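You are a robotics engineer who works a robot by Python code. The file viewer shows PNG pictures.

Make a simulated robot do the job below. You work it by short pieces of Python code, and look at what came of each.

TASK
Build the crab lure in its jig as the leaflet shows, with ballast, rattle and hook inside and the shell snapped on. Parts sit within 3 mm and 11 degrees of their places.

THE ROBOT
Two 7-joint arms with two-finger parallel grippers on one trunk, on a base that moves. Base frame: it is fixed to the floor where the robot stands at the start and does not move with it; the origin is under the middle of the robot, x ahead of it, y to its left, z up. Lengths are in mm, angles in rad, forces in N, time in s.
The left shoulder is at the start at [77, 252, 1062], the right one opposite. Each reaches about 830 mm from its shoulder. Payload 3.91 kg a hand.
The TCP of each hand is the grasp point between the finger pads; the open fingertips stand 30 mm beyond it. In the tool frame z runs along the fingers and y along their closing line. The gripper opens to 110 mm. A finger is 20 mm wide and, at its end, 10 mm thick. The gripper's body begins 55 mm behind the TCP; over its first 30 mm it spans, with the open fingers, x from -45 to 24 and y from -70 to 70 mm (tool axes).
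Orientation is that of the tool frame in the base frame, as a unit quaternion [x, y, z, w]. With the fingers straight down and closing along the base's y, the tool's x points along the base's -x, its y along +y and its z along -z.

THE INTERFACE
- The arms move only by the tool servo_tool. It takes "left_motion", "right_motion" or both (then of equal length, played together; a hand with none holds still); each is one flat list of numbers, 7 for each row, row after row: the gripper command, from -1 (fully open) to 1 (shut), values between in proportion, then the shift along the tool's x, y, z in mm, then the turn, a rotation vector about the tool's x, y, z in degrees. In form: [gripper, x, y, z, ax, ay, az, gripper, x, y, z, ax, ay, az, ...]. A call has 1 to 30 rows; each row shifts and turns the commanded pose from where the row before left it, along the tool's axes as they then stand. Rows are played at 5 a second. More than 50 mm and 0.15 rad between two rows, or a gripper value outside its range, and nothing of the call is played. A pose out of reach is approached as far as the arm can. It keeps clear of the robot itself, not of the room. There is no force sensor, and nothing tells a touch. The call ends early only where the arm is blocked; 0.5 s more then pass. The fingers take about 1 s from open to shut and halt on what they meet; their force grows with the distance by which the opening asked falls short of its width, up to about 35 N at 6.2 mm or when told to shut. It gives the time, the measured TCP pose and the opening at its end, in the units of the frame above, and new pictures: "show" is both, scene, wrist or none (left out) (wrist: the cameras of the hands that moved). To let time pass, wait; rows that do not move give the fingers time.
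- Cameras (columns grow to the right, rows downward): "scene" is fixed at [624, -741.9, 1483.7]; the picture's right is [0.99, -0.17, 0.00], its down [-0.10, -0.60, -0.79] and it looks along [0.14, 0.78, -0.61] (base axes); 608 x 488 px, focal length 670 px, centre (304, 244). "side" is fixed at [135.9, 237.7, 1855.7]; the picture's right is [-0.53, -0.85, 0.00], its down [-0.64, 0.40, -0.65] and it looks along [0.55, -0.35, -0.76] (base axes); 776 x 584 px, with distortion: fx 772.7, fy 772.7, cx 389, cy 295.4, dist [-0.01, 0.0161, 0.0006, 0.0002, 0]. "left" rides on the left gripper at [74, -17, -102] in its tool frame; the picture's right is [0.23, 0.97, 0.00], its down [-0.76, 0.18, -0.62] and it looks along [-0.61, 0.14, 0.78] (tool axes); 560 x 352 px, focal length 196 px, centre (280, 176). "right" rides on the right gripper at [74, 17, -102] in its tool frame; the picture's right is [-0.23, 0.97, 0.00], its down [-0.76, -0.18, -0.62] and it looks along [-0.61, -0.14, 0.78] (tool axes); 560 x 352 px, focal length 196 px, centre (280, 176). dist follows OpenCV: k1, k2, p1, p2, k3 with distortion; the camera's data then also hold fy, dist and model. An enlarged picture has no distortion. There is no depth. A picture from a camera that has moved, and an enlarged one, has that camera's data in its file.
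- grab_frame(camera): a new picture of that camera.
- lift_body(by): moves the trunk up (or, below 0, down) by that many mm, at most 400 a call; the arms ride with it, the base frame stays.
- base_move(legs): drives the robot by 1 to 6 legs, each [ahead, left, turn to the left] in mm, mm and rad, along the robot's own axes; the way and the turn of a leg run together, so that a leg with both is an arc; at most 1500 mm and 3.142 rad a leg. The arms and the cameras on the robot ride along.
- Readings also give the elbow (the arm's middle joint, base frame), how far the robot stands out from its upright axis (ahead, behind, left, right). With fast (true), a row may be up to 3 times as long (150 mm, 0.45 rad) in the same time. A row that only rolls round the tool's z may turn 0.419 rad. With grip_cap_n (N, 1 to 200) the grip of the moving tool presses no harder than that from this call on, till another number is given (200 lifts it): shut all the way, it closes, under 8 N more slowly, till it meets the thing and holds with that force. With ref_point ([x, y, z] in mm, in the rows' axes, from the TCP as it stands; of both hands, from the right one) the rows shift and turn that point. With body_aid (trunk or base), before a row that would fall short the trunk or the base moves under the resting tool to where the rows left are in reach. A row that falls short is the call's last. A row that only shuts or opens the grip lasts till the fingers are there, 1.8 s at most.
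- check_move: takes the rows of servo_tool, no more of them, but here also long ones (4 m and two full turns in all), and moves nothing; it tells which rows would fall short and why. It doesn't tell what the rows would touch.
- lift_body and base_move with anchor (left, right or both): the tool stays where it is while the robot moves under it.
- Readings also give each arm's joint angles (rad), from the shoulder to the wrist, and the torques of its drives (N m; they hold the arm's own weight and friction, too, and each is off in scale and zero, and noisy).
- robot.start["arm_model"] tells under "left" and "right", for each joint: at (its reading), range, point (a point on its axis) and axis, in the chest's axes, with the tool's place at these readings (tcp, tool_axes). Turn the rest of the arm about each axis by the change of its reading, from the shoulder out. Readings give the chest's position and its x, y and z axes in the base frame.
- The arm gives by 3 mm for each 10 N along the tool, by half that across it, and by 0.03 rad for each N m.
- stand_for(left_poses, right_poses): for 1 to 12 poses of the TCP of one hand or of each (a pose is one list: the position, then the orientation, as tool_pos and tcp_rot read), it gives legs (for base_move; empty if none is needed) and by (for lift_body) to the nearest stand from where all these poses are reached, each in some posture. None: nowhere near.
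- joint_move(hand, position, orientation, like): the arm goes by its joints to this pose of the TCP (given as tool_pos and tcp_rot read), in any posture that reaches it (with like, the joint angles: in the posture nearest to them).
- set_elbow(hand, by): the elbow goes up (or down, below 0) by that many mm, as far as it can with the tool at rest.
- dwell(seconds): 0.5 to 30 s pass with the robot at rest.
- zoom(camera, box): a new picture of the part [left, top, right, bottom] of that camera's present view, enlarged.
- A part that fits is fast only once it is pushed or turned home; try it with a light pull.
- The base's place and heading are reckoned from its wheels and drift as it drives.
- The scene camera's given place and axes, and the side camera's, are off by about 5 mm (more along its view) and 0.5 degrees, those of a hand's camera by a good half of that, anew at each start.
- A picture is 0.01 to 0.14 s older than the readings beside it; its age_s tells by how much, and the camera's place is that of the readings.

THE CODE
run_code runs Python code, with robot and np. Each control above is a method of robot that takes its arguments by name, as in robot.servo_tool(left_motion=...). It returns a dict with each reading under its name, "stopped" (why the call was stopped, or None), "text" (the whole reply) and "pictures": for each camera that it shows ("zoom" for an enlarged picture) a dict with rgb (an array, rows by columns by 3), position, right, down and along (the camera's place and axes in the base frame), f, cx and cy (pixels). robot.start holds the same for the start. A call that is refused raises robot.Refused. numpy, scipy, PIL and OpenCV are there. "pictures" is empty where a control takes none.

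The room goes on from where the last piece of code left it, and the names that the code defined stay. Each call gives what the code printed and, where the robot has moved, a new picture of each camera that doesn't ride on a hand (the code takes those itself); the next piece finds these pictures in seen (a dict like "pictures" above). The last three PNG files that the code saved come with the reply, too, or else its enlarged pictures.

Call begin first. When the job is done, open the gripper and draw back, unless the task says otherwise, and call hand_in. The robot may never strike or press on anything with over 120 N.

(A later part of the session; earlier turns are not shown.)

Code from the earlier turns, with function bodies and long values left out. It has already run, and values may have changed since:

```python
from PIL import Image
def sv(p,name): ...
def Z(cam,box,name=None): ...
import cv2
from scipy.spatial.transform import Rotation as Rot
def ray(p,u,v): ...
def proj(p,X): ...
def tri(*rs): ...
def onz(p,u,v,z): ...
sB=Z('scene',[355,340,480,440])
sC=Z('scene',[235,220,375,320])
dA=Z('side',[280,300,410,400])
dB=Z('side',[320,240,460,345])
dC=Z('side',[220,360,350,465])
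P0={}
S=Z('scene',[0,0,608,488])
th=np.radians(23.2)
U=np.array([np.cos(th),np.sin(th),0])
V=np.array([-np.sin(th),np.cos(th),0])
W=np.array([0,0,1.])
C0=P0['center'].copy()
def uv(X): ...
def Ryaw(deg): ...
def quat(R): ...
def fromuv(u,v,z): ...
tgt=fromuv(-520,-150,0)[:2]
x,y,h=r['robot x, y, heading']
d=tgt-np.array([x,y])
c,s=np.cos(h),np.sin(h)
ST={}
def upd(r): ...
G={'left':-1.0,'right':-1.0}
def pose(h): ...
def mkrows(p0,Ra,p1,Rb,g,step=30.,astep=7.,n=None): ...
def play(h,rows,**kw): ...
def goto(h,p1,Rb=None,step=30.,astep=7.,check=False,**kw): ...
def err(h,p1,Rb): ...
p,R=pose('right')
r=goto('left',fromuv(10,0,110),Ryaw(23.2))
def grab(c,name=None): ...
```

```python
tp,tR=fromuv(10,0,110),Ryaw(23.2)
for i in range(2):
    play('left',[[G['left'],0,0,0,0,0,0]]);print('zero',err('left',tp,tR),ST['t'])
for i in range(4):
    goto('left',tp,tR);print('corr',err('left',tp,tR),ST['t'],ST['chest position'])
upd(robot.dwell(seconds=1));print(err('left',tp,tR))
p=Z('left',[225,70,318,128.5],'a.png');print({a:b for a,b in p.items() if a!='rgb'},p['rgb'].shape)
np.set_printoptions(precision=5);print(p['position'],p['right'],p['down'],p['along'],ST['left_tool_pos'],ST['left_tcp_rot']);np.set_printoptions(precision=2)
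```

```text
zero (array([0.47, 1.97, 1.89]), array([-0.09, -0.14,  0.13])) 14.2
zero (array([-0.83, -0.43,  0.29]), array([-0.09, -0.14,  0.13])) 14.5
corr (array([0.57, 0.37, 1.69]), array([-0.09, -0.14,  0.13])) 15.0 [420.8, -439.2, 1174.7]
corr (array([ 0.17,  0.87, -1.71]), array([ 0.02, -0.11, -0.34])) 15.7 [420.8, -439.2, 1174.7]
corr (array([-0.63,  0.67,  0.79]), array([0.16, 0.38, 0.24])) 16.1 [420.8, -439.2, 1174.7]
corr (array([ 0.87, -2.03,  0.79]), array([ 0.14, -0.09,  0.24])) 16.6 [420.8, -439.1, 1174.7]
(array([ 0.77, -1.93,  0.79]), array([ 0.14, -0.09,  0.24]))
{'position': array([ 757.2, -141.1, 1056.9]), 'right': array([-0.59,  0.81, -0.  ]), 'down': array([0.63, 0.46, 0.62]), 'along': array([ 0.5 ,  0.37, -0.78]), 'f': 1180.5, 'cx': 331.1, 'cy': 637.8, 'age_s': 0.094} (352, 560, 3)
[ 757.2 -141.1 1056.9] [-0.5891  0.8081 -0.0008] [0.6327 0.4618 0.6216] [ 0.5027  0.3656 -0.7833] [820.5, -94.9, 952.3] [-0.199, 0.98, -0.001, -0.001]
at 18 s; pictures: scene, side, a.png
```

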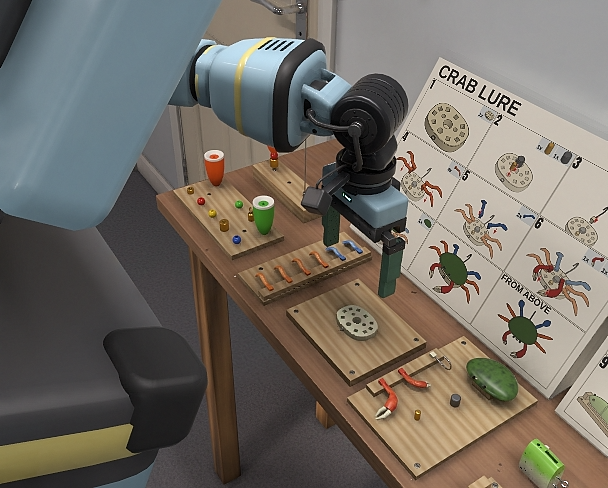

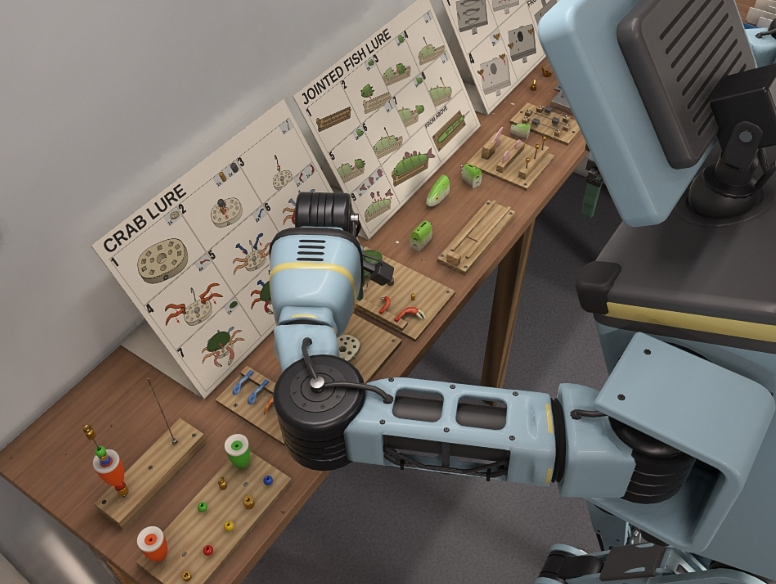

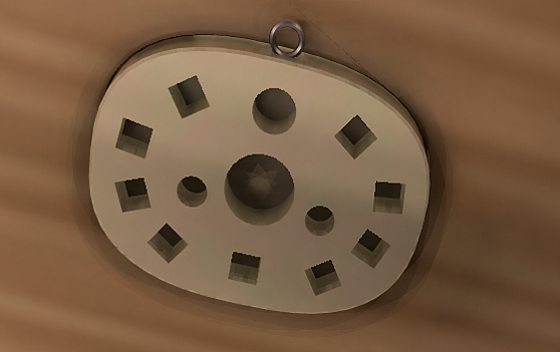

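```python
MB=np.array([U,V,W]) # base->B rotation
class Cam:
    def __init__(s,p=None):
        if p is None: return
        s.img=p['rgb'];s.f=p['f'];s.cx=p['cx'];s.cy=p['cy']
        R=np.array([p['right'],p['down'],p['along']]).T
        u_,_,vt=np.linalg.svd(R);R=u_@vt
        s.R=MB@R;s.t=MB@(np.array(p['position'])-C0)
        s.R0=s.R.copy();s.t0=s.t.copy()
    def copy(s):
        c=Cam();c.__dict__.update({k:(v.copy() if isinstance(v,np.ndarray) and k!='img' else v) for k,v in s.__dict__.items()});return c
    def proj(s,X):
        c=(np.asarray(X,float)-s.t)@s.R
        return np.stack([s.cx+s.f*c[...,0]/c[...,2],s.cy+s.f*c[...,1]/c[...,2]],-1)
    def ray(s,u,v):
        d=s.R@np.array([(u-s.cx)/s.f,(v-s.cy)/s.f,1]);return s.t,d/np.linalg.norm(d)
    def onz(s,u,v,z=0):
        o,d=s.ray(u,v);return o+d*(z-o[2])/d[2]
def ZB(cam,X,half=None,zoomf=6.0):
    """zoom picture centred on B-frame point X"""
    p=grab(cam);c=Cam(p);u,v=c.proj(X);H,Wd=p['rgb'].shape[:2]
    w,h=Wd/zoomf,H/zoomf
    l=min(max(u-w/2,0),Wd-w);t=min(max(v-h/2,0),H-h)
    return Cam(Z(cam,[l,t,l+w,t+h]))
def rect(c,cx,cy,z,half,res=0.08):
    n=int(2*half/res);a=(np.arange(n)-n/2+0.5)*res
    # picture up = +u, picture left = +v
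    uu=cx-a[:,None]+0*a[None,:];vv=cy-a[None,:]+0*a[:,None]
    q=c.proj(np.stack([uu,vv,uu*0+z],-1)).astype(np.float32)
    return cv2.remap(c.img,q[...,0]-0.5,q[...,1]-0.5,cv2.INTER_CUBIC)
def svi(a,name): Image.fromarray(np.ascontiguousarray(a)).save(name)
goto('left',fromuv(25,12,65),Ryaw(23.2))
c=ZB('left',[0,0,0],zoomf=5);svi(c.img,'a.png');svi(rect(c,0,0,0,36),'b.png')
cs=ZB('scene',[0,0,0]);svi(rect(cs,0,0,0,36),'c.png')
```

```text
at 18 s; pictures: scene, side, a.png, b.png, c.png
```

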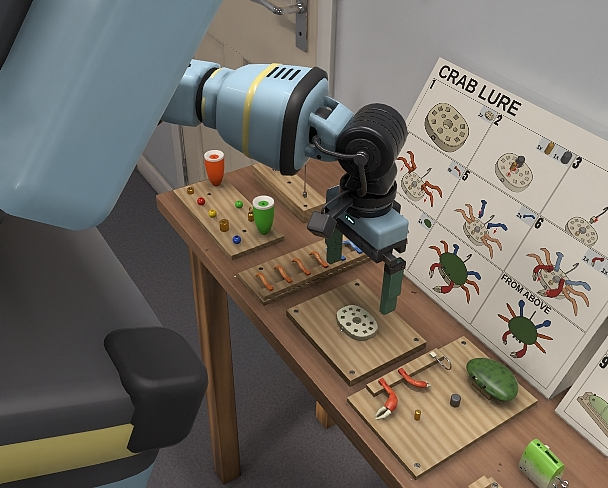

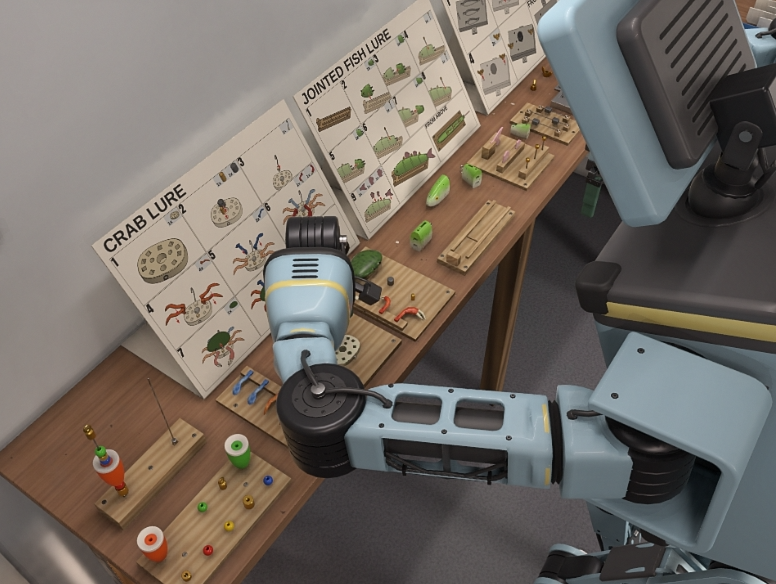

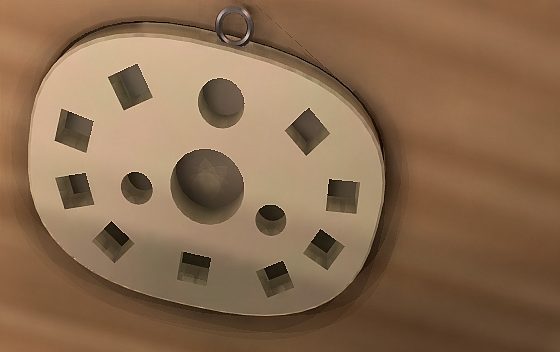

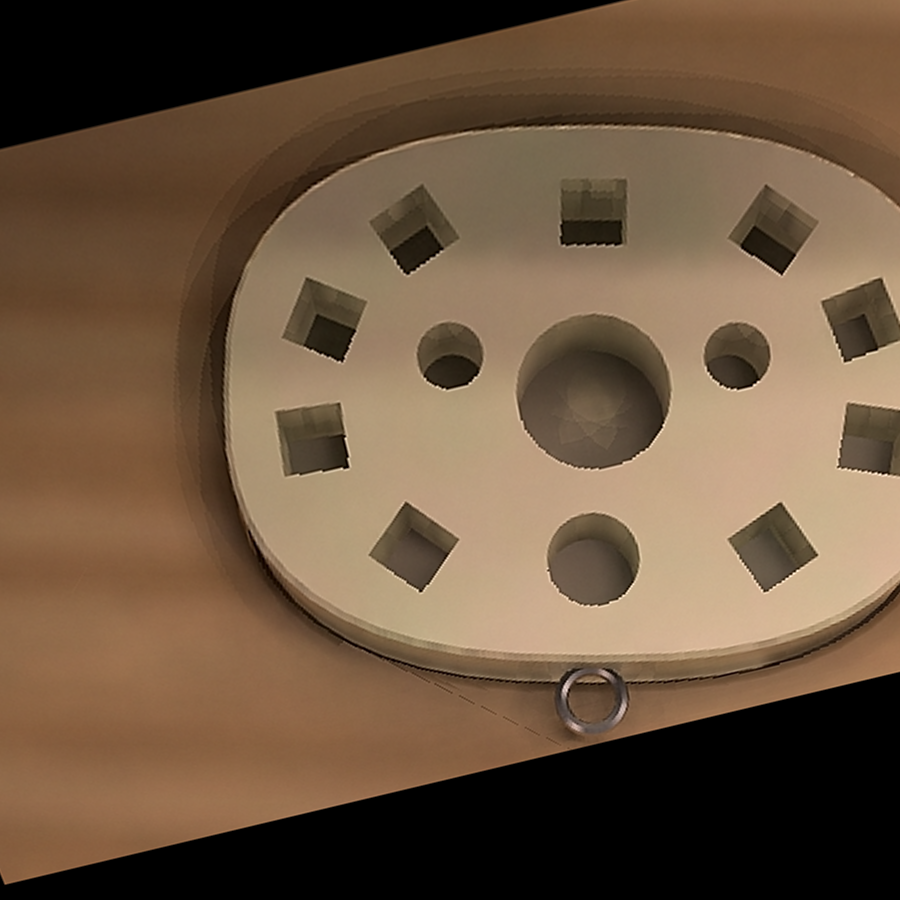

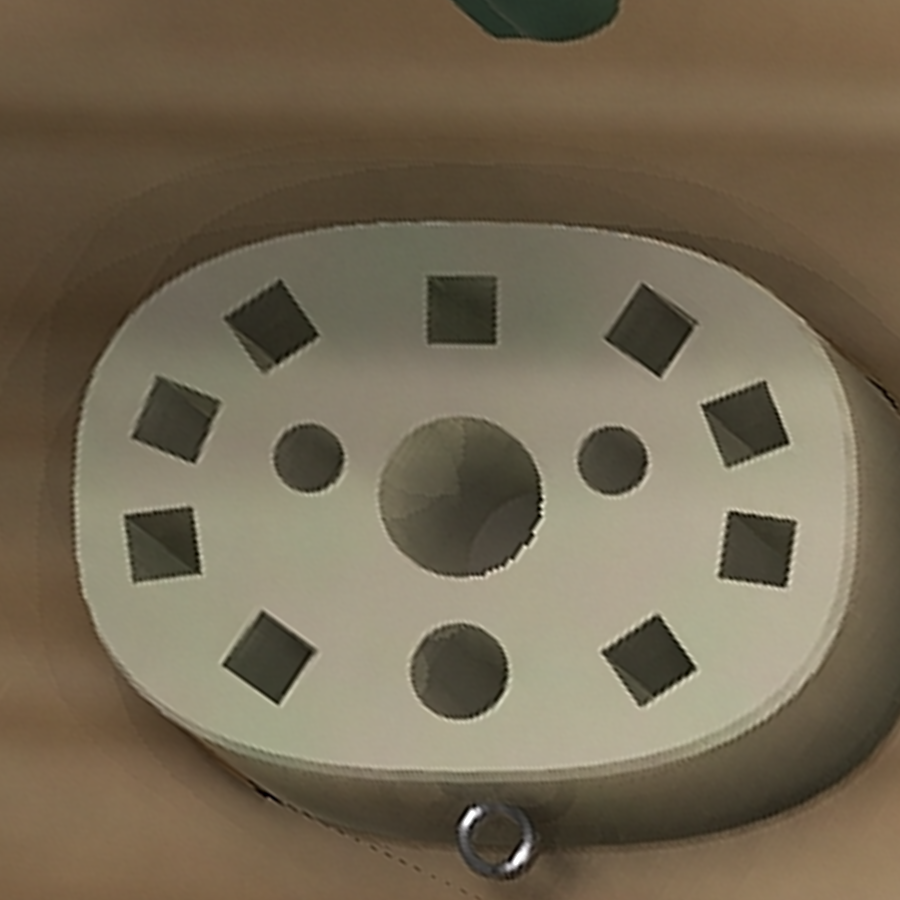

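```python
from scipy.optimize import least_squares
from scipy.ndimage import map_coordinates, gaussian_filter
BP=dict(s=5.5,hu=15.0,u4=13.5,v4=15.1,a4=35.,u3=6.0,v3=22.8,a3=70.,u2=-4.0,v2=23.6,a2=96.,u1=-13.,v1=15.1,a1=145.,pu=3.0,pv=12.0,pr=2.75,cr=6.45,ru=-14.,rr=3.9)
def sockets(P):
    d={'H':(P['hu'],0,0.)}
    for i in '1234':
        d['L'+i]=(P['u'+i],P['v'+i],P['a'+i]);d['R'+i]=(P['u'+i],-P['v'+i],-P['a'+i])
    return d
def sqpts(u,v,a,s,z=0,n=7,s2=None,m=0.36):
    a=np.radians(a);e=[np.array([np.cos(a+k*np.pi/2),np.sin(a+k*np.pi/2),0]) for k in range(4)]
    X=[];N=[];ss=[s,s2 or s]
    for k in range(4):
        for t in np.linspace(-m,m,n):
            X.append(np.array([u,v,z])+e[k]*ss[k%2]/2+e[(k+1)%4]*t*ss[(k+1)%2]);N.append(e[k])
    return np.array(X),np.array(N)
def cipts(u,v,r,z=0,n=24):
    a=np.arange(n)*2*np.pi/n;N=np.stack([np.cos(a),np.sin(a),0*a],1);return np.array([u,v,z])+r*N,N
def bmodel(P,skip=()):
    L=[(k,)+sqpts(*s,P['s']) for k,s in sockets(P).items()]
    L+=[('pL',)+cipts(P['pu'],P['pv'],P['pr']),('pR',)+cipts(P['pu'],-P['pv'],P['pr']),('C',)+cipts(0,0,P['cr'],n=48),('rat',)+cipts(P['ru'],0,P['rr'],n=32)]
    L=[l for l in L if l[0] not in skip]
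    return np.vstack([l[1] for l in L]),np.vstack([l[2] for l in L])
def lum(c):
    return gaussian_filter(np.log(c.img.astype(float).mean(2)+8),0.7)
def pnorm(c,X,N):
    q=c.proj(X);T=np.cross(N,[0,0,1.]);tq=c.proj(X+0.01*T)-q;n=np.stack([-tq[:,1],tq[:,0]],1);n/=np.linalg.norm(n,axis=1)[:,None]
    n*=np.sign(((c.proj(X+0.01*N)-q)*n).sum(1))[:,None];return q,n
def findedges(c,X,N,rng,Lm=None,pol=1,thr=0.025):
    if Lm is None: Lm=lum(c)
    q,n=pnorm(c,X,N);t=np.stack([-n[:,1],n[:,0]],1)
    s=np.arange(-rng-1,rng+1.01,0.25)
    prof=0
    for o in(-1.5,0,1.5):
        pp=q[:,None,:]+s[None,:,None]*n[:,None,:]+o*t[:,None,:]-0.5
        prof=prof+map_coordinates(Lm,[pp[...,1],pp[...,0]],order=1,mode='nearest')/3
    g=pol*(prof[:,8:]-prof[:,:-8])/2;s2=s[4:-4]
    if pol==0: g=np.abs(prof[:,8:]-prof[:,:-8])/2
    i=g.argmax(1);gm=g.max(1)
    w=np.clip(g-0.6*gm[:,None],0,None)*(np.abs(s2[None,:]-s2[i][:,None])<=1.5)
    off=(w*s2).sum(1)/(w.sum(1)+1e-9)
    H,Wd=Lm.shape
    ok=(gm>thr)&(i>0)&(i<len(s2)-1)&(q[:,0]>4)&(q[:,0]<Wd-4)&(q[:,1]>4)&(q[:,1]<H-4)
    return q+off[:,None]*n,n,ok
def perturb(c,x,piv=np.zeros(3)):
    d=Cam();d.__dict__.update(c.__dict__);dR=Rot.from_rotvec(x[:3]).as_matrix();d.R=dR@c.R;d.t=piv+dR@(c.t-piv)+x[3:6];return d
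def coarse(c,X,N,rng=150):
    Lm=gaussian_filter(lum(c),1.5);gy,gx=np.gradient(Lm);q,n=pnorm(c,X,N);H,Wd=Lm.shape
    gx=np.clip(gx,-.05,.05);gy=np.clip(gy,-.05,.05)
    sc=np.zeros((2*rng+1,2*rng+1));pad=rng+600
    gxp=np.pad(gx,pad);gyp=np.pad(gy,pad)
    for (a,b),nn in zip(np.round(q-0.5).astype(int),n):
        if -500<a<Wd+500 and -500<b<H+500:
            sl=(slice(b+pad-rng,b+pad+rng+1),slice(a+pad-rng,a+pad+rng+1));sc+=gxp[sl]*nn[0]+gyp[sl]*nn[1]
    j,i=np.unravel_index(sc.argmax(),sc.shape);return np.array([i-rng,j-rng]),sc.max()/len(q)
def fitcam(c,skip=(),rng=150,prior=0.004,model=None,verbose=False,rs=(8,5,3,2,2)):
    X,N=model if model is not None else bmodel(BP,skip)
    piv=X.mean(0);c=c.copy();Lm=lum(c)
    if rng:
        d,s=coarse(c,X,N,rng);dep=(piv-c.t)@c.R[:,2]
        c.t=c.t-c.R[:,0]*d[0]*dep/c.f-c.R[:,1]*d[1]*dep/c.f
    Rp=c.R.copy()
    for r_ in rs:
        e,n,ok=findedges(c,X,N,r_,Lm)
        def fn(x):
            d=perturb(c,x,piv);return np.r_[((d.proj(X[ok])-e[ok])*n[ok]).sum(1),0.5*Rot.from_matrix(d.R@Rp.T).as_rotvec()/prior]
        so=least_squares(fn,np.zeros(6),loss='soft_l1' if r_>3 else 'cauchy',f_scale=0.6,x_scale=[.01]*3+[1]*3);c=perturb(c,so.x,piv)
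    res=so.fun[:-3];c.q=(int(ok.sum()),len(ok),round(float(np.median(np.abs(res))),2),int((np.abs(res)<0.8).sum()))
    if verbose: print('fit',c.q,'dt',c.t-c.t0,'dR',np.degrees(Rot.from_matrix(c.R@c.R0.T).as_rotvec()))
    return c
def overlay(c,Xs,name=None,sc=2,col=(255,0,0),img=None):
    im=cv2.resize(c.img,None,fx=sc,fy=sc,interpolation=cv2.INTER_CUBIC) if img is None else img
    for q in c.proj(np.asarray(Xs)): cv2.circle(im,(int(round((q[0]*sc-.5)*16)),int(round((q[1]*sc-.5)*16))),16,col,-1,cv2.LINE_AA,4)
    if name: svi(im,name)
    return im
c=ZB('left',[4.7,-11.5,0],zoomf=5);c.t[2]+=8
c=fitcam(c,verbose=True,rs=(12,8,5,3,2,2));overlay(c,bmodel(BP)[0],'a.png')
cs=fitcam(cs,verbose=True);overlay(cs,bmodel(BP)[0],'b.png')
```

```text
fit (378, 380, 0.18, 353) dt [-3.76 11.64  9.68] dR [0.04 1.17 0.03]
fit (380, 380, 0.11, 380) dt [3.4  3.63 2.78] dR [-0.42 -0.18  0.21]
at 18 s; pictures: a.png, b.png
```

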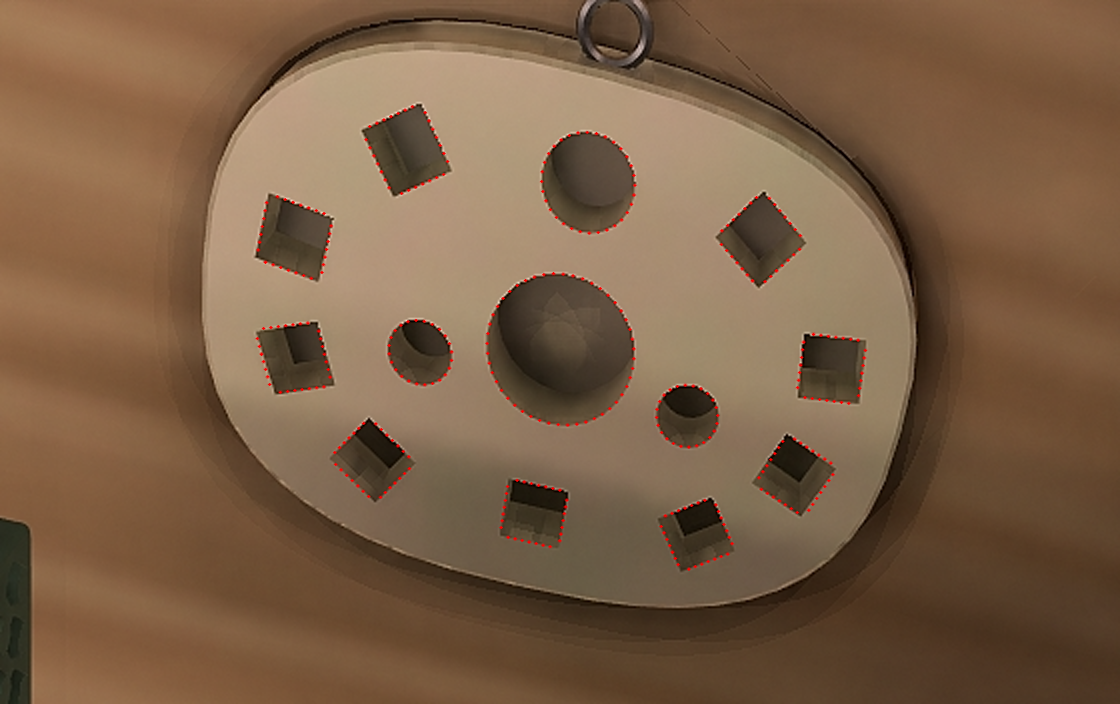

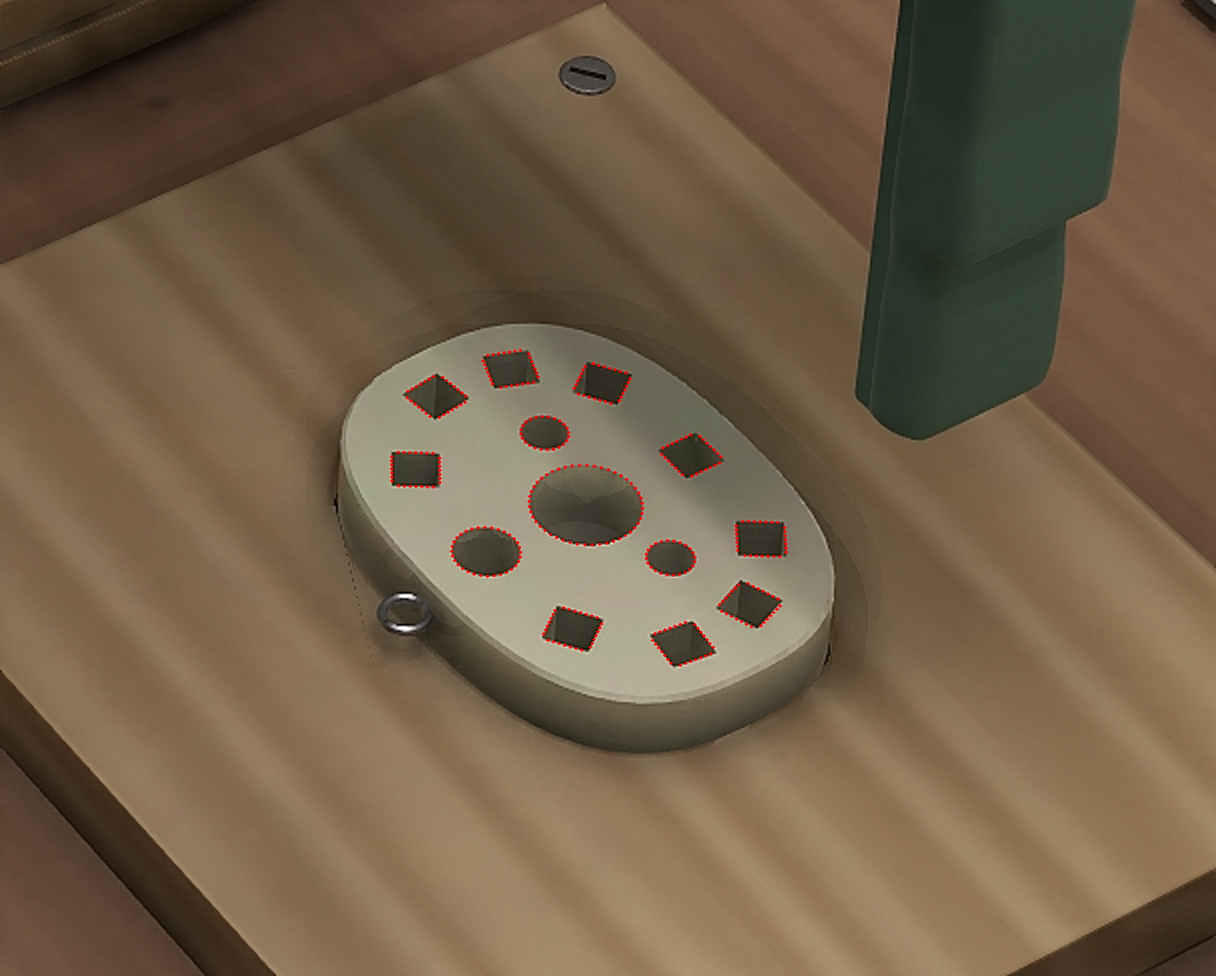

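```python
def oldB(X): return MB@(np.asarray(X)-P0['center'])
SC={'j_rr':oldB(onz(dA,373,76,836.3)),'j_fr':oldB(onz(dA,670,238,836.5)),'j_rl':uv(P0['screwJ2']),'j_fl':uv(P0['screwJ']),
 'r_f':uv(P0['screwC']),'r_r':oldB(tri(ray(sC,414,119),ray(dC,114,252))[0]),
 't_rl':oldB(tri(ray(sB,529,15),ray(dB,59,270))[0]),'t_fr':oldB(tri(ray(S,417.5,465),ray(dB,708,289))[0])}
for k,v in SC.items(): print(k,v)
PB={k:oldB(v) for k,v in P0.items()}
C0=P0['center']+MB.T@np.array([4.7,-11.5,-8.])
def screw(c,X,r=3.3):
    q=c.proj(X);dep=np.linalg.norm(X-c.t);rp=r*c.f/dep
    im=c.img.astype(float);ch=gaussian_filter((im[...,0]-im[...,2])/(im.sum(2)+20),0.8)
    H,Wd=ch.shape;yy,xx=np.mgrid[:H,:Wd]
    near=np.hypot(xx-q[0],yy-q[1])<rp*4
    if near.sum()<100: return None
    bg=np.median(ch[near]);lo=np.percentile(ch[near],2)
    if bg-lo<0.04: return None
    m=((ch<(bg+lo)/2)&near).astype(np.uint8);m=cv2.morphologyEx(m,cv2.MORPH_CLOSE,np.ones((5,5),np.uint8))
    cs_,_=cv2.findContours(m,cv2.RETR_EXTERNAL,cv2.CHAIN_APPROX_NONE)
    ring=c.proj(cipts(X[0],X[1],r,X[2],40)[0]).astype(np.float32);A0=cv2.contourArea(ring);(ex,ey),_,_=cv2.fitEllipse(ring)
    best=None
    for k in cs_:
        if len(k)<20: continue
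        A=cv2.contourArea(k);(x,y),(a,b),an=cv2.fitEllipse(k)
        if .7<A/A0<1.45 and abs(A/(np.pi*a*b/4)-1)<0.04 and A/cv2.contourArea(cv2.convexHull(k))>0.94:
            d=np.hypot(x-q[0],y-q[1])
            if best is None or d<best[0]: best=(d,np.array([x+.5-(ex-q[0]),y+.5-(ey-q[1])]),A/A0)
    return None if best is None else best[1:]
def Zat(cam,base,X,zf=6.0):
    """zoom centred on X using pose of base (a Cam of the full picture)"""
    u,v=base.proj(X);H,Wd=base.img.shape[:2];w,h=Wd/zf,H/zf
    if (X-base.t)@base.R[:,2]<0 or not(3<u<Wd-3 and 3<v<H-3): return None
    l=min(max(u-w/2,0),Wd-w);t=min(max(v-h/2,0),H-h)
    c=Cam(Z(cam,[l,t,l+w,t+h]));c.R=base.R.copy();c.t=base.t.copy();return c
def poseB(h):
    p,R=pose(h);return MB@(p-C0),MB@R
def observe(cam='left'):
    b=Cam(grab(cam));o={'base':b,'pose':poseB('left'),'raw':pose('left'),'q':list(ST['left_joint angles']),'scr':{}}
    cb=Zat(cam,b,np.zeros(3),5 if cam=='left' else 6);o['belly']=None
    if cb is not None:
        cb=fitcam(cb,rs=(12,8,5,3,2,2),rng=80);o['belly']=cb
        if cb.q[3]>200: b.R=cb.R.copy();b.t=cb.t.copy()
    for k,X in SC.items():
        z=Zat(cam,b,X)
        if z is None: continue
        s=screw(z,X)
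        if s is not None: o['scr'][k]=((s[0]-[z.cx,z.cy])/z.f,z.f,s[1],s[0]-z.proj(X))
    return o
import time
t0=time.time();o=observe();print(time.time()-t0,o['belly'].q,{k:(round(v[2],2),v[3]) for k,v in o['scr'].items()})
OBS=[o]
os_=observe('scene');print(os_['belly'].q,{k:(round(v[2],2),v[3]) for k,v in os_['scr'].items()})
svi(o['base'].img,'a.png')
```

```text
j_rr [ 52.82 -66.09  -6.79]
j_fr [-52.35 -66.25  -6.59]
j_rl [49.21 66.1  -6.84]
j_fl [-56.77  66.16  -6.2 ]
r_f [-50.61 175.72  -8.43]
r_r [ 77.19 175.81  -9.56]
t_rl [ 103.81 -102.02  -14.21]
t_fr [ -71.68 -212.32  -13.86]
5.262885093688965 (377, 380, 0.18, 354) {'j_rl': (0.89, array([-2.16, -1.05])), 'j_fl': (0.95, array([-1.63,  3.15])), 'r_f': (0.93, array([-14.01,   5.66]))}
(380, 380, 0.13, 375) {'j_rr': (0.91, array([-9.35,  9.24])), 'j_fr': (0.89, array([-13.94,  11.63])), 'j_rl': (0.89, array([1.31, 1.16])), 'j_fl': (0.88, array([1.32, 3.08])), 'r_f': (0.9, array([1.22, 4.71])), 't_rl': (0.9, array([ 0.18, -4.01])), 't_fr': (0.91, array([-1.03,  0.61]))}
at 18 s; pictures: a.png
```

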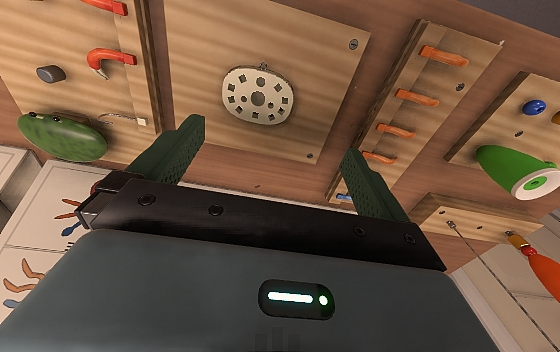

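```python
def RB(yaw): return Ryaw(yaw)
def yawof(R): return np.degrees(np.arctan2(-R[1,0],-R[0,0]))
YAW={'left':0.}
def curyaw(h='left'):
    y=yawof(poseB(h)[1]);return y+360*np.round((YAW[h]-y)/360)
def gotoB(p,yaw,h='left',step=30.,zstep=20.,check=False,start=None):
    p0,Ra=start if start is not None else poseB(h);y0=curyaw(h);p=np.asarray(p,float)
    n=int(max(1,np.ceil(np.linalg.norm(p-p0)/step),np.ceil(abs(yaw-y0)/zstep)))
    if n>1: n=int(max(n,np.ceil(abs(yaw-y0)/7.5)))
    elif abs(yaw-y0)>7.5: n=int(np.ceil(abs(yaw-y0)/7.5))
    rows=[];pc,Rc=p0,Ra
    for i in range(1,n+1):
        pn=p0+(p-p0)*i/n;Rn=RB(y0+(yaw-y0)*i/n)
        rows+=mkrows(pc,Rc,pn,Rn,G[h],n=1);pc,Rc=pn,Rn
    if check:
        print(robot.check_move(**{h+'_motion':[x for row in rows[:30] for x in row]})['text']);return
    r=play(h,rows);YAW[h]=yaw;return r
def lookpose(X,yaw,z,ox=12,oy=5):
    # tool placed so that X shows a little toward the camera side
    R=RB(yaw);p=np.array([X[0],X[1],z],float)-R[:,0]*ox+R[:,1]*oy;return p
for yaw,z,ox,oy in [(-35,90,5,0),(0,150,0,0),(45,80,10,10),(90,130,0,-20),(90,70,10,0)]:
    r=gotoB(lookpose([0,0],yaw,z,ox,oy),yaw);o=observe();OBS.append(o)
    print(yaw,o['pose'][0],o['belly'].q,o['belly'].t-o['belly'].t0,list(o['scr']),ST['left_joint angles'])
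```

```text
-35 [ 4.97 -4.32 90.81] (377, 380, 0.14, 364) [1.71 1.16 0.63] ['j_rr', 'j_fr', 'j_rl', 'j_fl', 'r_r', 't_fr'] [1.899, 0.51, -1.59, 1.546, -1.651, 1.504, -2.716]
0 [  0.62   2.54 149.91] (377, 380, 0.13, 374) [2.29 0.14 1.57] ['j_rr', 'j_fr', 'j_rl', 'j_fl', 'r_f'] [1.998, 0.539, -1.548, 1.588, -1.566, 1.592, -2.094]
45 [ 0.03 11.83 79.01] (380, 380, 0.16, 365) [ 0.54 -2.24 -1.23] ['j_rr', 'j_rl', 'j_fl', 't_rl'] [1.897, 0.553, -1.609, 1.578, -1.649, 1.492, -1.337]
90 [ 19.07   0.4  129.61] (380, 380, 0.15, 367) [-3.53 -4.64 -1.67] ['j_rr', 'j_fr', 'j_rl', 'j_fl'] [1.957, 0.499, -1.539, 1.492, -1.604, 1.581, -0.588]
90 [ 0.77  9.23 70.31] (379, 380, 0.17, 366) [-3.32 -3.99 -1.14] ['j_rr', 'j_fr', 'j_rl', 'j_fl'] [1.878, 0.55, -1.607, 1.573, -1.67, 1.473, -0.545]
at 26 s; pictures: scene, side, 121_zoom.png, 122_zoom.png, 123_zoom.png
```

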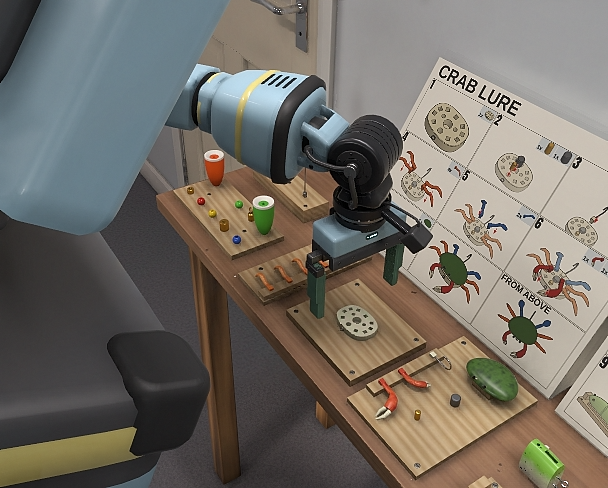

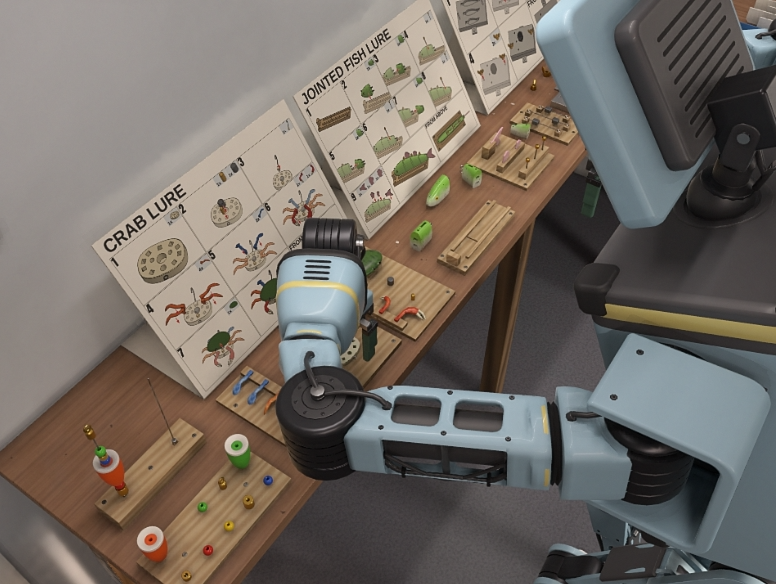

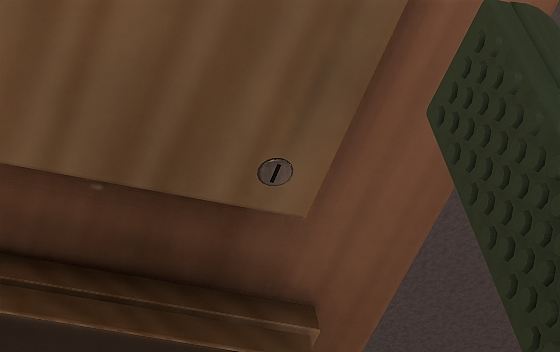

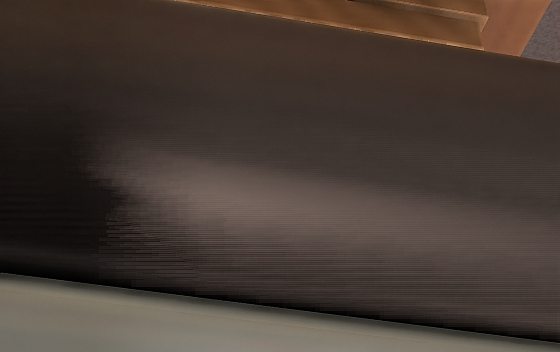

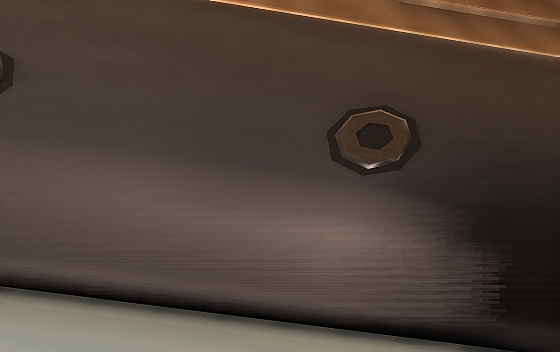

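```python
for X,yaw,z,ox,oy in [([0,0],135,100,10,0),([0,0],180,85,10,10),([0,0],225,120,0,0),([0,0],270,80,10,0),([0,-70],270,130,0,0),([10,-110],200,140,0,0),([-10,-110],90,140,0,0),([0,-100],0,150,0,0),([0,90],0,150,0,0),([10,70],90,140,0,0)]:
    r=gotoB(lookpose(X,yaw,z,ox,oy),yaw);o=observe();OBS.append(o)
    print(yaw,o['pose'][0],o['belly'].q if o['belly'] else None,o['belly'].t-o['belly'].t0 if o['belly'] else None,list(o['scr']),ST['left_joint angles'])
svi(OBS[-1]['base'].img,'a.png');svi(OBS[-3]['base'].img,'b.png');svi(OBS[-6]['base'].img,'c.png')
```

```text
135 [-8.37  7.7  99.71] (380, 380, 0.19, 367) [-5.01 -5.2   0.85] ['j_fr', 'j_rl', 'j_fl', 'r_r', 't_fr'] [1.899, 0.567, -1.552, 1.63, -1.658, 1.546, 0.274]
180 [-8.48 -8.79 85.21] (371, 380, 0.17, 354) [-1.83 -1.3   1.56] ['j_rr', 'j_fr', 'j_rl', 'r_f', 't_fr'] [1.868, 0.522, -1.553, 1.602, -1.672, 1.532, 1.073]
225 [ -0.65  -0.94 120.41] (380, 380, 0.14, 368) [-0.91  2.11 -1.18] ['j_rr', 'j_fr', 'j_rl', 'j_fl', 't_rl'] [1.895, 0.531, -1.491, 1.592, -1.658, 1.602, 1.841]
270 [-0.11 -9.33 79.11] (377, 380, 0.15, 356) [ 2.1   3.55 -1.65] ['j_rr', 'j_fr', 'j_rl', 't_rl'] [1.822, 0.501, -1.506, 1.552, -1.71, 1.552, 2.611]
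270 [ -1.03 -69.1  130.11] (324, 380, 0.25, 294) [10.68  0.58  2.2 ] ['j_rr', 'j_fr', 't_rl', 't_fr'] [1.901, 0.354, -1.466, 1.496, -1.667, 1.635, 2.7]
200 [  10.42 -110.67  140.21] (380, 380, 0.15, 368) [-2.91 -4.4   0.15] ['j_rr', 'j_fr', 'j_fl', 't_rl', 't_fr'] [1.932, 0.222, -1.48, 1.349, -1.639, 1.637, 1.464]
90 [  -9.49 -111.17  140.51] (380, 380, 0.11, 380) [-2.57 -3.91 -0.37] ['j_rr', 'j_fr', 't_rl', 't_fr'] [1.957, 0.258, -1.517, 1.456, -1.609, 1.611, -0.382]
0 [ -0.78 -99.99 150.91] (379, 380, 0.12, 377) [ 0.25 -2.19 -0.5 ] ['j_rr', 'j_fr', 'j_rl', 'j_fl', 'r_f', 'r_r', 't_rl'] [1.972, 0.276, -1.51, 1.435, -1.595, 1.621, -1.99]
0 [ -1.97  90.15 150.11] (380, 380, 0.13, 371) [-0.    3.58  0.2 ] ['j_rr', 'j_fr', 'j_rl', 'j_fl', 'r_f', 'r_r', 't_rl'] [1.981, 0.747, -1.511, 1.655, -1.581, 1.621, -2.239]
90 [ 11.33  71.94 139.51] (367, 380, 0.2, 352) [-9.85 -2.46  0.8 ] ['j_rl', 'j_fl', 'r_f', 'r_r'] [1.946, 0.675, -1.499, 1.581, -1.604, 1.614, -0.668]
at 47 s; pictures: scene, side, a.png, b.png, c.png
```

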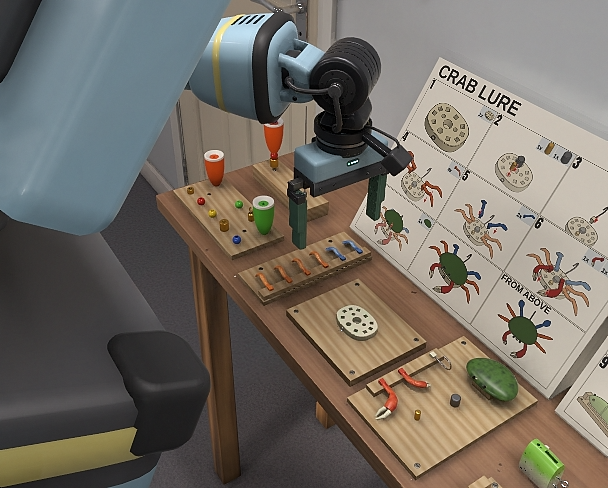

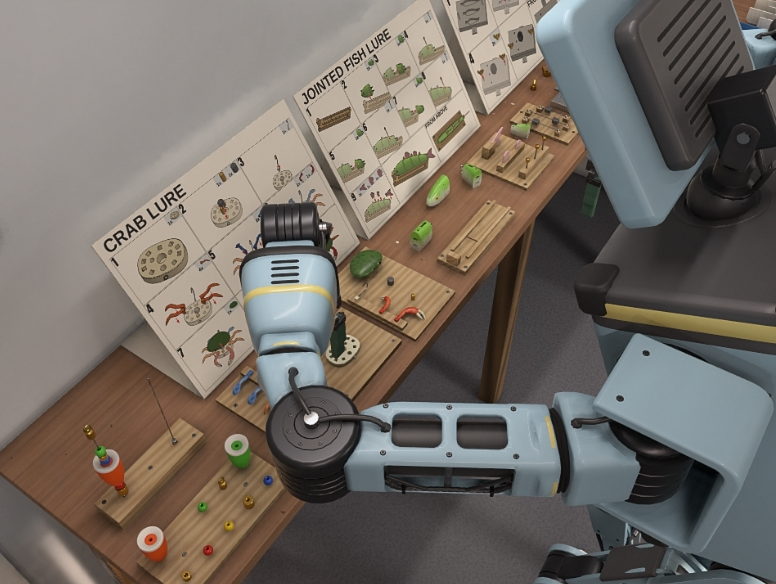

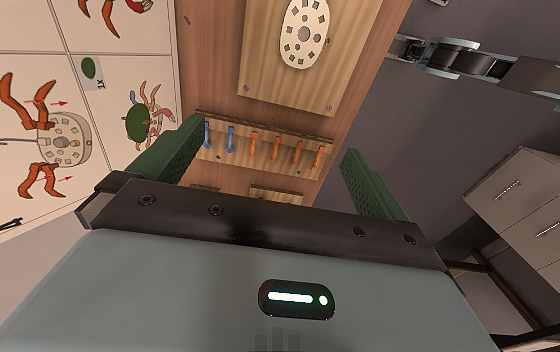

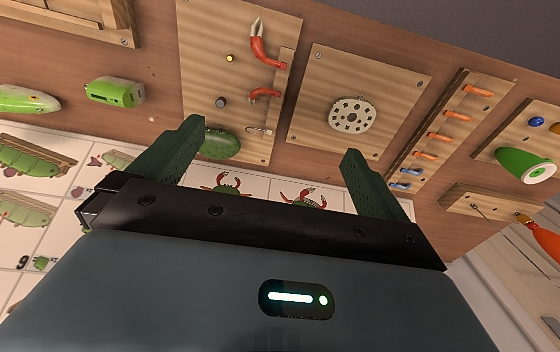

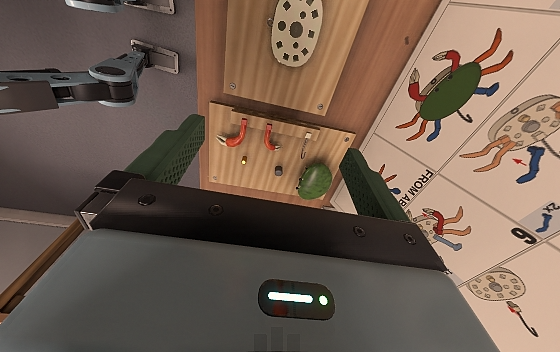

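```python
from scipy.sparse import lil_matrix
keysB=list(BP);keysS=list(SC)
def prep(o):
    cb=o['belly'];X,N=bmodel(BP);e,n,ok=findedges(cb,X,N,2);res=((cb.proj(X)-e)*n).sum(1);o['edge']=(e,n,ok&(np.abs(res)<1.5))
ALL=OBS+[os_]
for o in ALL: prep(o)
# nominal hand-eye
he=[]
for o in OBS:
    p,R=o['pose'];b=o['base'];he.append(np.r_[R.T@(b.t0-p),Rot.from_matrix(R.T@b.R0).as_rotvec()])
he=np.array(he);print(he.mean(0),he.std(0))
HEt0=he[:,:3].mean(0);HER0=Rot.from_rotvec(he[:,3:]).mean().as_matrix()
nO=len(ALL)
def unpack(x):
    P=dict(zip(keysB,x[:20]));Sx=dict(zip(keysS,x[20:44].reshape(-1,3)));return P,Sx,x[44:50],x[50:56],x[56:].reshape(-1,6)
def resid(x,parts=False):
    P,Sx,h,w,cs_=unpack(x);X,N=bmodel(P);out=[];rp=[]
    Rhe=Rot.from_rotvec(h[:3]).as_matrix()@HER0;the=HEt0+h[3:];Rw=Rot.from_rotvec(w[:3]).as_matrix()
    sr=[]
    for i,o in enumerate(ALL):
        c=perturb(o['belly'],cs_[i]);e,n,ok=o['edge']
        out.append(((c.proj(X[ok])-e[ok])*n[ok]).sum(1)/0.6)
        for k,s in o['scr'].items():
            q=(Sx[k]-c.t)@c.R;r_=(q[:2]/q[2]-s[0])*s[1];out.append(r_/0.3);sr.append((i,k,r_))
        if i<len(OBS):
            p,R=o['pose'];p=Rw@p+w[3:];R=Rw@R
            Rt=c.R@Rhe.T;pt=c.t-Rt@the
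            r_=np.r_[(pt-p),np.degrees(Rot.from_matrix(Rt@R.T).as_rotvec())];rp.append(r_);out.append(r_/np.array([.8,.8,.8,.2,.2,.2]))
    out.append(h[3:]/3);out.append(h[:3]/0.006);out.append(w[:2]/0.003)
    if parts: return np.array(rp),sr
    return np.concatenate(out)
x0=np.r_[[BP[k] for k in keysB],np.concatenate([SC[k] for k in keysS]),np.zeros(12+6*nO)]
t0=time.time();so=least_squares(resid,x0,loss='soft_l1',f_scale=2,x_scale='jac',max_nfev=25);print(time.time()-t0,so.cost)
P,Sx,h,w,cs_=unpack(so.x);print({k:round(v,2) for k,v in P.items()})
for k in Sx: print(k,Sx[k])
print('he',np.degrees(h[:3]),h[3:],HEt0+h[3:],'w',np.degrees(w[:3]),w[3:])
rp,sr=resid(so.x,True);print(rp);print(rp.std(0));print(np.sqrt(np.mean([s[2]**2 for s in sr])),[s for s in sr if np.abs(s[2]).max()>1])
svi(OBS[0]['base'].img[:8,:8],'a.png')
```

```text
[  73.49  -17.22 -102.69   -0.57   -0.45    1.29] [1.11 0.92 0.7  0.   0.   0.  ]
18.897822380065918 269.42190661024165
{'s': np.float64(5.51), 'hu': np.float64(15.05), 'u4': np.float64(13.54), 'v4': np.float64(15.05), 'a4': np.float64(34.91), 'u3': np.float64(6.03), 'v3': np.float64(22.57), 'a3': np.float64(68.15), 'u2': np.float64(-4.01), 'v2': np.float64(23.57), 'a2': np.float64(97.94), 'u1': np.float64(-13.03), 'v1': np.float64(15.04), 'a1': np.float64(144.98), 'pu': np.float64(3.01), 'pv': np.float64(12.03), 'pr': np.float64(2.77), 'cr': np.float64(6.46), 'ru': np.float64(-14.04), 'rr': np.float64(3.86)}
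j_rr [ 50.11 -66.18  -7.82]
j_fr [-56.2  -66.21  -7.8 ]
j_rl [50.11 66.18 -7.82]
j_fl [-56.2   66.18  -7.84]
r_f [-49.23 176.54 -11.83]
r_r [ 79.14 176.42 -11.76]
t_rl [ 103.24 -102.29  -11.87]
t_fr [ -73.18 -212.55  -11.87]
he [-0.14  0.11 -0.16] [0.92 1.09 0.21] [  74.41  -16.13 -102.48] w [ 0.03  0.03 -0.2 ] [-1.22 -1.28  0.12]
[[ 0.09  0.18 -0.1  -0.07  0.12  0.05]
 [ 0.21  1.03 -0.24 -0.05 -0.13  0.55]
 [-0.75 -0.82 -0.94  0.07  0.06  0.  ]
 [-0.24  0.37  0.29  0.13  0.07 -0.03]
 [ 0.68 -0.47  0.94  0.02 -0.01 -0.08]
 [ 0.28  0.77  0.54 -0.04 -0.14 -0.12]
 [ 0.54  0.6   0.44  0.    0.11  0.13]
 [-1.01 -0.04 -0.16 -0.   -0.06 -0.11]
 [-0.13  0.1  -1.16 -0.03 -0.02 -0.61]
 [-0.04 -0.09  0.62 -0.06 -0.02 -0.69]
 [-0.01 -0.78  0.23 -0.03 -0.05  0.06]
 [ 0.12 -0.44 -0.23  0.05 -0.01  0.07]
 [-0.18 -0.28  0.43  0.03 -0.03  0.27]
 [ 0.09  0.61 -0.8  -0.1   0.02  0.04]
 [-0.1   0.32  0.34 -0.04  0.06  0.06]
 [ 0.3  -1.15 -0.44 -0.03  0.05  0.11]]
[0.41 0.6  0.58 0.06 0.07 0.28]
0.174678487970573 [(14, 'j_fr', array([-0.27, -1.22]))]
at 47 s; pictures: a.png
```

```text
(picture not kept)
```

```python
k_=1/1.003
BP=dict(s=5.5,hu=15.0,u4=13.5,v4=15.0,a4=35.,u3=6.0,v3=22.5,a3=68.,u2=-4.0,v2=23.5,a2=98.,u1=-13.,v1=15.,a1=145.,pu=3.0,pv=12.0,pr=2.76,cr=6.44,ru=-14.,rr=3.85)
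SC={k:v*k_ for k,v in Sx.items()}
HER=Rot.from_rotvec(h[:3]).as_matrix()@HER0;HEt=(HEt0+h[3:])
Rw=Rot.from_rotvec(w[:3]).as_matrix();tw=w[3:].copy()
# fold base offset into MB,C0:  B = Rw MB (p-C0) + tw
MB=Rw@MB;C0=C0-MB.T@tw;C0[2]+=0.003*200
U,V,W=MB
CAMS=perturb(os_['belly'],cs_[-1]);CAMS.t=CAMS.t*k_
for i,o in enumerate(OBS):
    c=perturb(o['belly'],cs_[i]);o['base'].R=c.R;o['base'].t=c.t*k_
SKIP=set()
EXTRA={}  # extra edge landmarks
def tool_of(c):
    Rt=c.R@HER.T;return c.t-Rt@HEt,Rt
def locate(cam='left',verbose=True,belly=True,init=None,skip=None):
    b=Cam(grab(cam))
    if cam=='left':
        p,R=poseB('left') if init is None else init;b.R=R@HER;b.t=p+R@HEt
    elif cam=='scene': b.R=CAMS.R.copy();b.t=CAMS.t.copy()
    R0_,t0_=b.R.copy(),b.t.copy();scr=[]
    for k,X in SC.items():
        if cam=='left':
            u,v=b.proj(X)
            if v>175+(u-120)*0.12: continue
        z=Zat(cam,b,X)
        if z is None: continue
        s=screw(z,X,3.15)
        if s is not None: scr.append((k,X,(s[0]-[z.cx,z.cy])/z.f,z.f))
    cb=Zat(cam,b,np.zeros(3),5 if cam=='left' else 6) if belly else None
    X,N=bmodel(BP,SKIP if skip is None else skip)
    def solve(c,ed):
        def fn(x):
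            d=perturb(c,x);out=[Rot.from_matrix(d.R@R0_.T).as_rotvec()/np.radians([.15,.15,.4]),(d.t-t0_)/1.0]
            for k,Xs,m,f in scr:
                q=(Xs-d.t)@d.R;out.append((q[:2]/q[2]-m)*f/0.25)
            if ed is not None:
                e,n,ok=ed;d.f,d.cx,d.cy=cb.f,cb.cx,cb.cy;out.append(((d.proj(X[ok])-e[ok])*n[ok]).sum(1)/0.7)
            return np.concatenate(out)
        so=least_squares(fn,np.zeros(6),loss='soft_l1',f_scale=1.5,x_scale=[.01]*3+[1]*3);return perturb(c,so.x),so.fun
    c,fun=solve(b,None);nb=0
    if cb is not None:
        Lm=lum(cb)
        for r_ in ((4,2,2) if len(scr)>=3 else (10,6,3,2)):
            cb.R,cb.t=c.R,c.t;ed=findedges(cb,X,N,r_,Lm)
            if r_==2: ed=(ed[0],ed[1],ed[2]&(np.abs(((cb.proj(X)-ed[0])*ed[1]).sum(1))<1.2))
            c,fun=solve(c,ed);nb=int(ed[2].sum())
        cb.R,cb.t=c.R,c.t
    c.cb=cb;c.scr=[s[0] for s in scr];c.nb=nb;c.sres=float(np.abs(fun[6:6+2*len(scr)]).max()*0.25) if scr else 0
    if cam=='left':
        c.p,c.Rt=tool_of(c);rv=np.degrees(Rot.from_matrix(c.Rt@RB(yawof(c.Rt)).T).as_rotvec())
        y=yawof(c.Rt);c.yaw=y+360*np.round((YAW['left']-y)/360);c.tilt=rv[:2]
        if verbose: print('tool',c.p,'yaw %.2f'%c.yaw,'tilt',c.tilt,'| read',poseB('left')[0],'| scr',len(scr),'%.2f'%c.sres,'edges',nb)
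    return c
def blank(): svi(np.zeros((4,4,3),np.uint8),'z.png')
def stepB(d,dyaw=0,tilt=(0,0),n=1,R=None,extra=0,**kw):
    """relative move in frame B, from the commanded pose"""
    if R is None: R=poseB('left')[1]
    rv=np.array([tilt[0],tilt[1],dyaw],float);Rb=Rot.from_rotvec(np.radians(rv)).as_matrix()@R
    rows=mkrows(np.zeros(3),R,np.asarray(d,float),Rb,G['left'],n=n)+[[G['left'],0,0,0,0,0,0]]*extra
    YAW['left']+=dyaw
    return play('left',rows,**kw)
gotoB([0,0,80],90)
c=locate()
for i in range(2): stepB([0,0,0]);c=locate()
for d in([.3,0,0],[.3,0,0],[0,.3,0],[0,-.3,0],[0,0,-.3],[-1,0,0],[0,0,-5],[0,0,-5],[0,0,10]):
    stepB(d);print(d);c=locate()
blank()
```

```text
tool [ 0.3  -2.21 80.02] yaw 89.96 tilt [0.01 0.19] | read [-0.8  -2.15 80.13] | scr 4 0.11 edges 379
tool [ 0.79 -1.45 79.98] yaw 89.94 tilt [-0.07  0.15] | read [ 1.94 -2.36 79.93] | scr 4 0.19 edges 379
tool [ 0.78 -1.33 80.  ] yaw 89.95 tilt [-0.07  0.14] | read [ 1.89 -2.23 79.93] | scr 4 0.13 edges 379
[0.3, 0, 0]
tool [ 0.8  -1.32 80.04] yaw 89.95 tilt [-0.06  0.15] | read [ 1.89 -2.23 80.03] | scr 4 0.15 edges 379
[0.3, 0, 0]
tool [ 0.84 -1.26 80.06] yaw 89.95 tilt [-0.07  0.16] | read [ 1.93 -2.14 80.03] | scr 4 0.13 edges 379
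[0, 0.3, 0]
tool [ 0.84 -1.24 80.08] yaw 89.96 tilt [-0.07  0.14] | read [ 1.93 -2.14 80.03] | scr 4 0.10 edges 379
[0, -0.3, 0]
tool [ 0.85 -1.26 80.08] yaw 89.96 tilt [-0.07  0.15] | read [ 1.93 -2.14 80.03] | scr 4 0.11 edges 379
[0, 0, -0.3]
tool [ 0.83 -1.27 80.08] yaw 89.95 tilt [-0.07  0.14] | read [ 1.93 -2.14 80.03] | scr 4 0.20 edges 379
[-1, 0, 0]
tool [-0.19 -1.7  80.15] yaw 89.95 tilt [-0.08  0.14] | read [-1.02 -1.41 80.23] | scr 4 0.11 edges 379
[0, 0, -5]
tool [-0.53 -1.59 75.58] yaw 89.96 tilt [-0.09  0.14] | read [-0.17 -1.44 73.53] | scr 4 0.18 edges 379
[0, 0, -5]
tool [-0.5  -1.63 69.99] yaw 89.93 tilt [-0.04  0.13] | read [-1.23 -2.62 69.53] | scr 4 0.27 edges 380
[0, 0, 10]
tool [-0.35 -1.76 77.8 ] yaw 89.95 tilt [-0.08  0.12] | read [-1.14 -2.44 78.93] | scr 4 0.16 edges 379
at 53 s; pictures: scene, side
```

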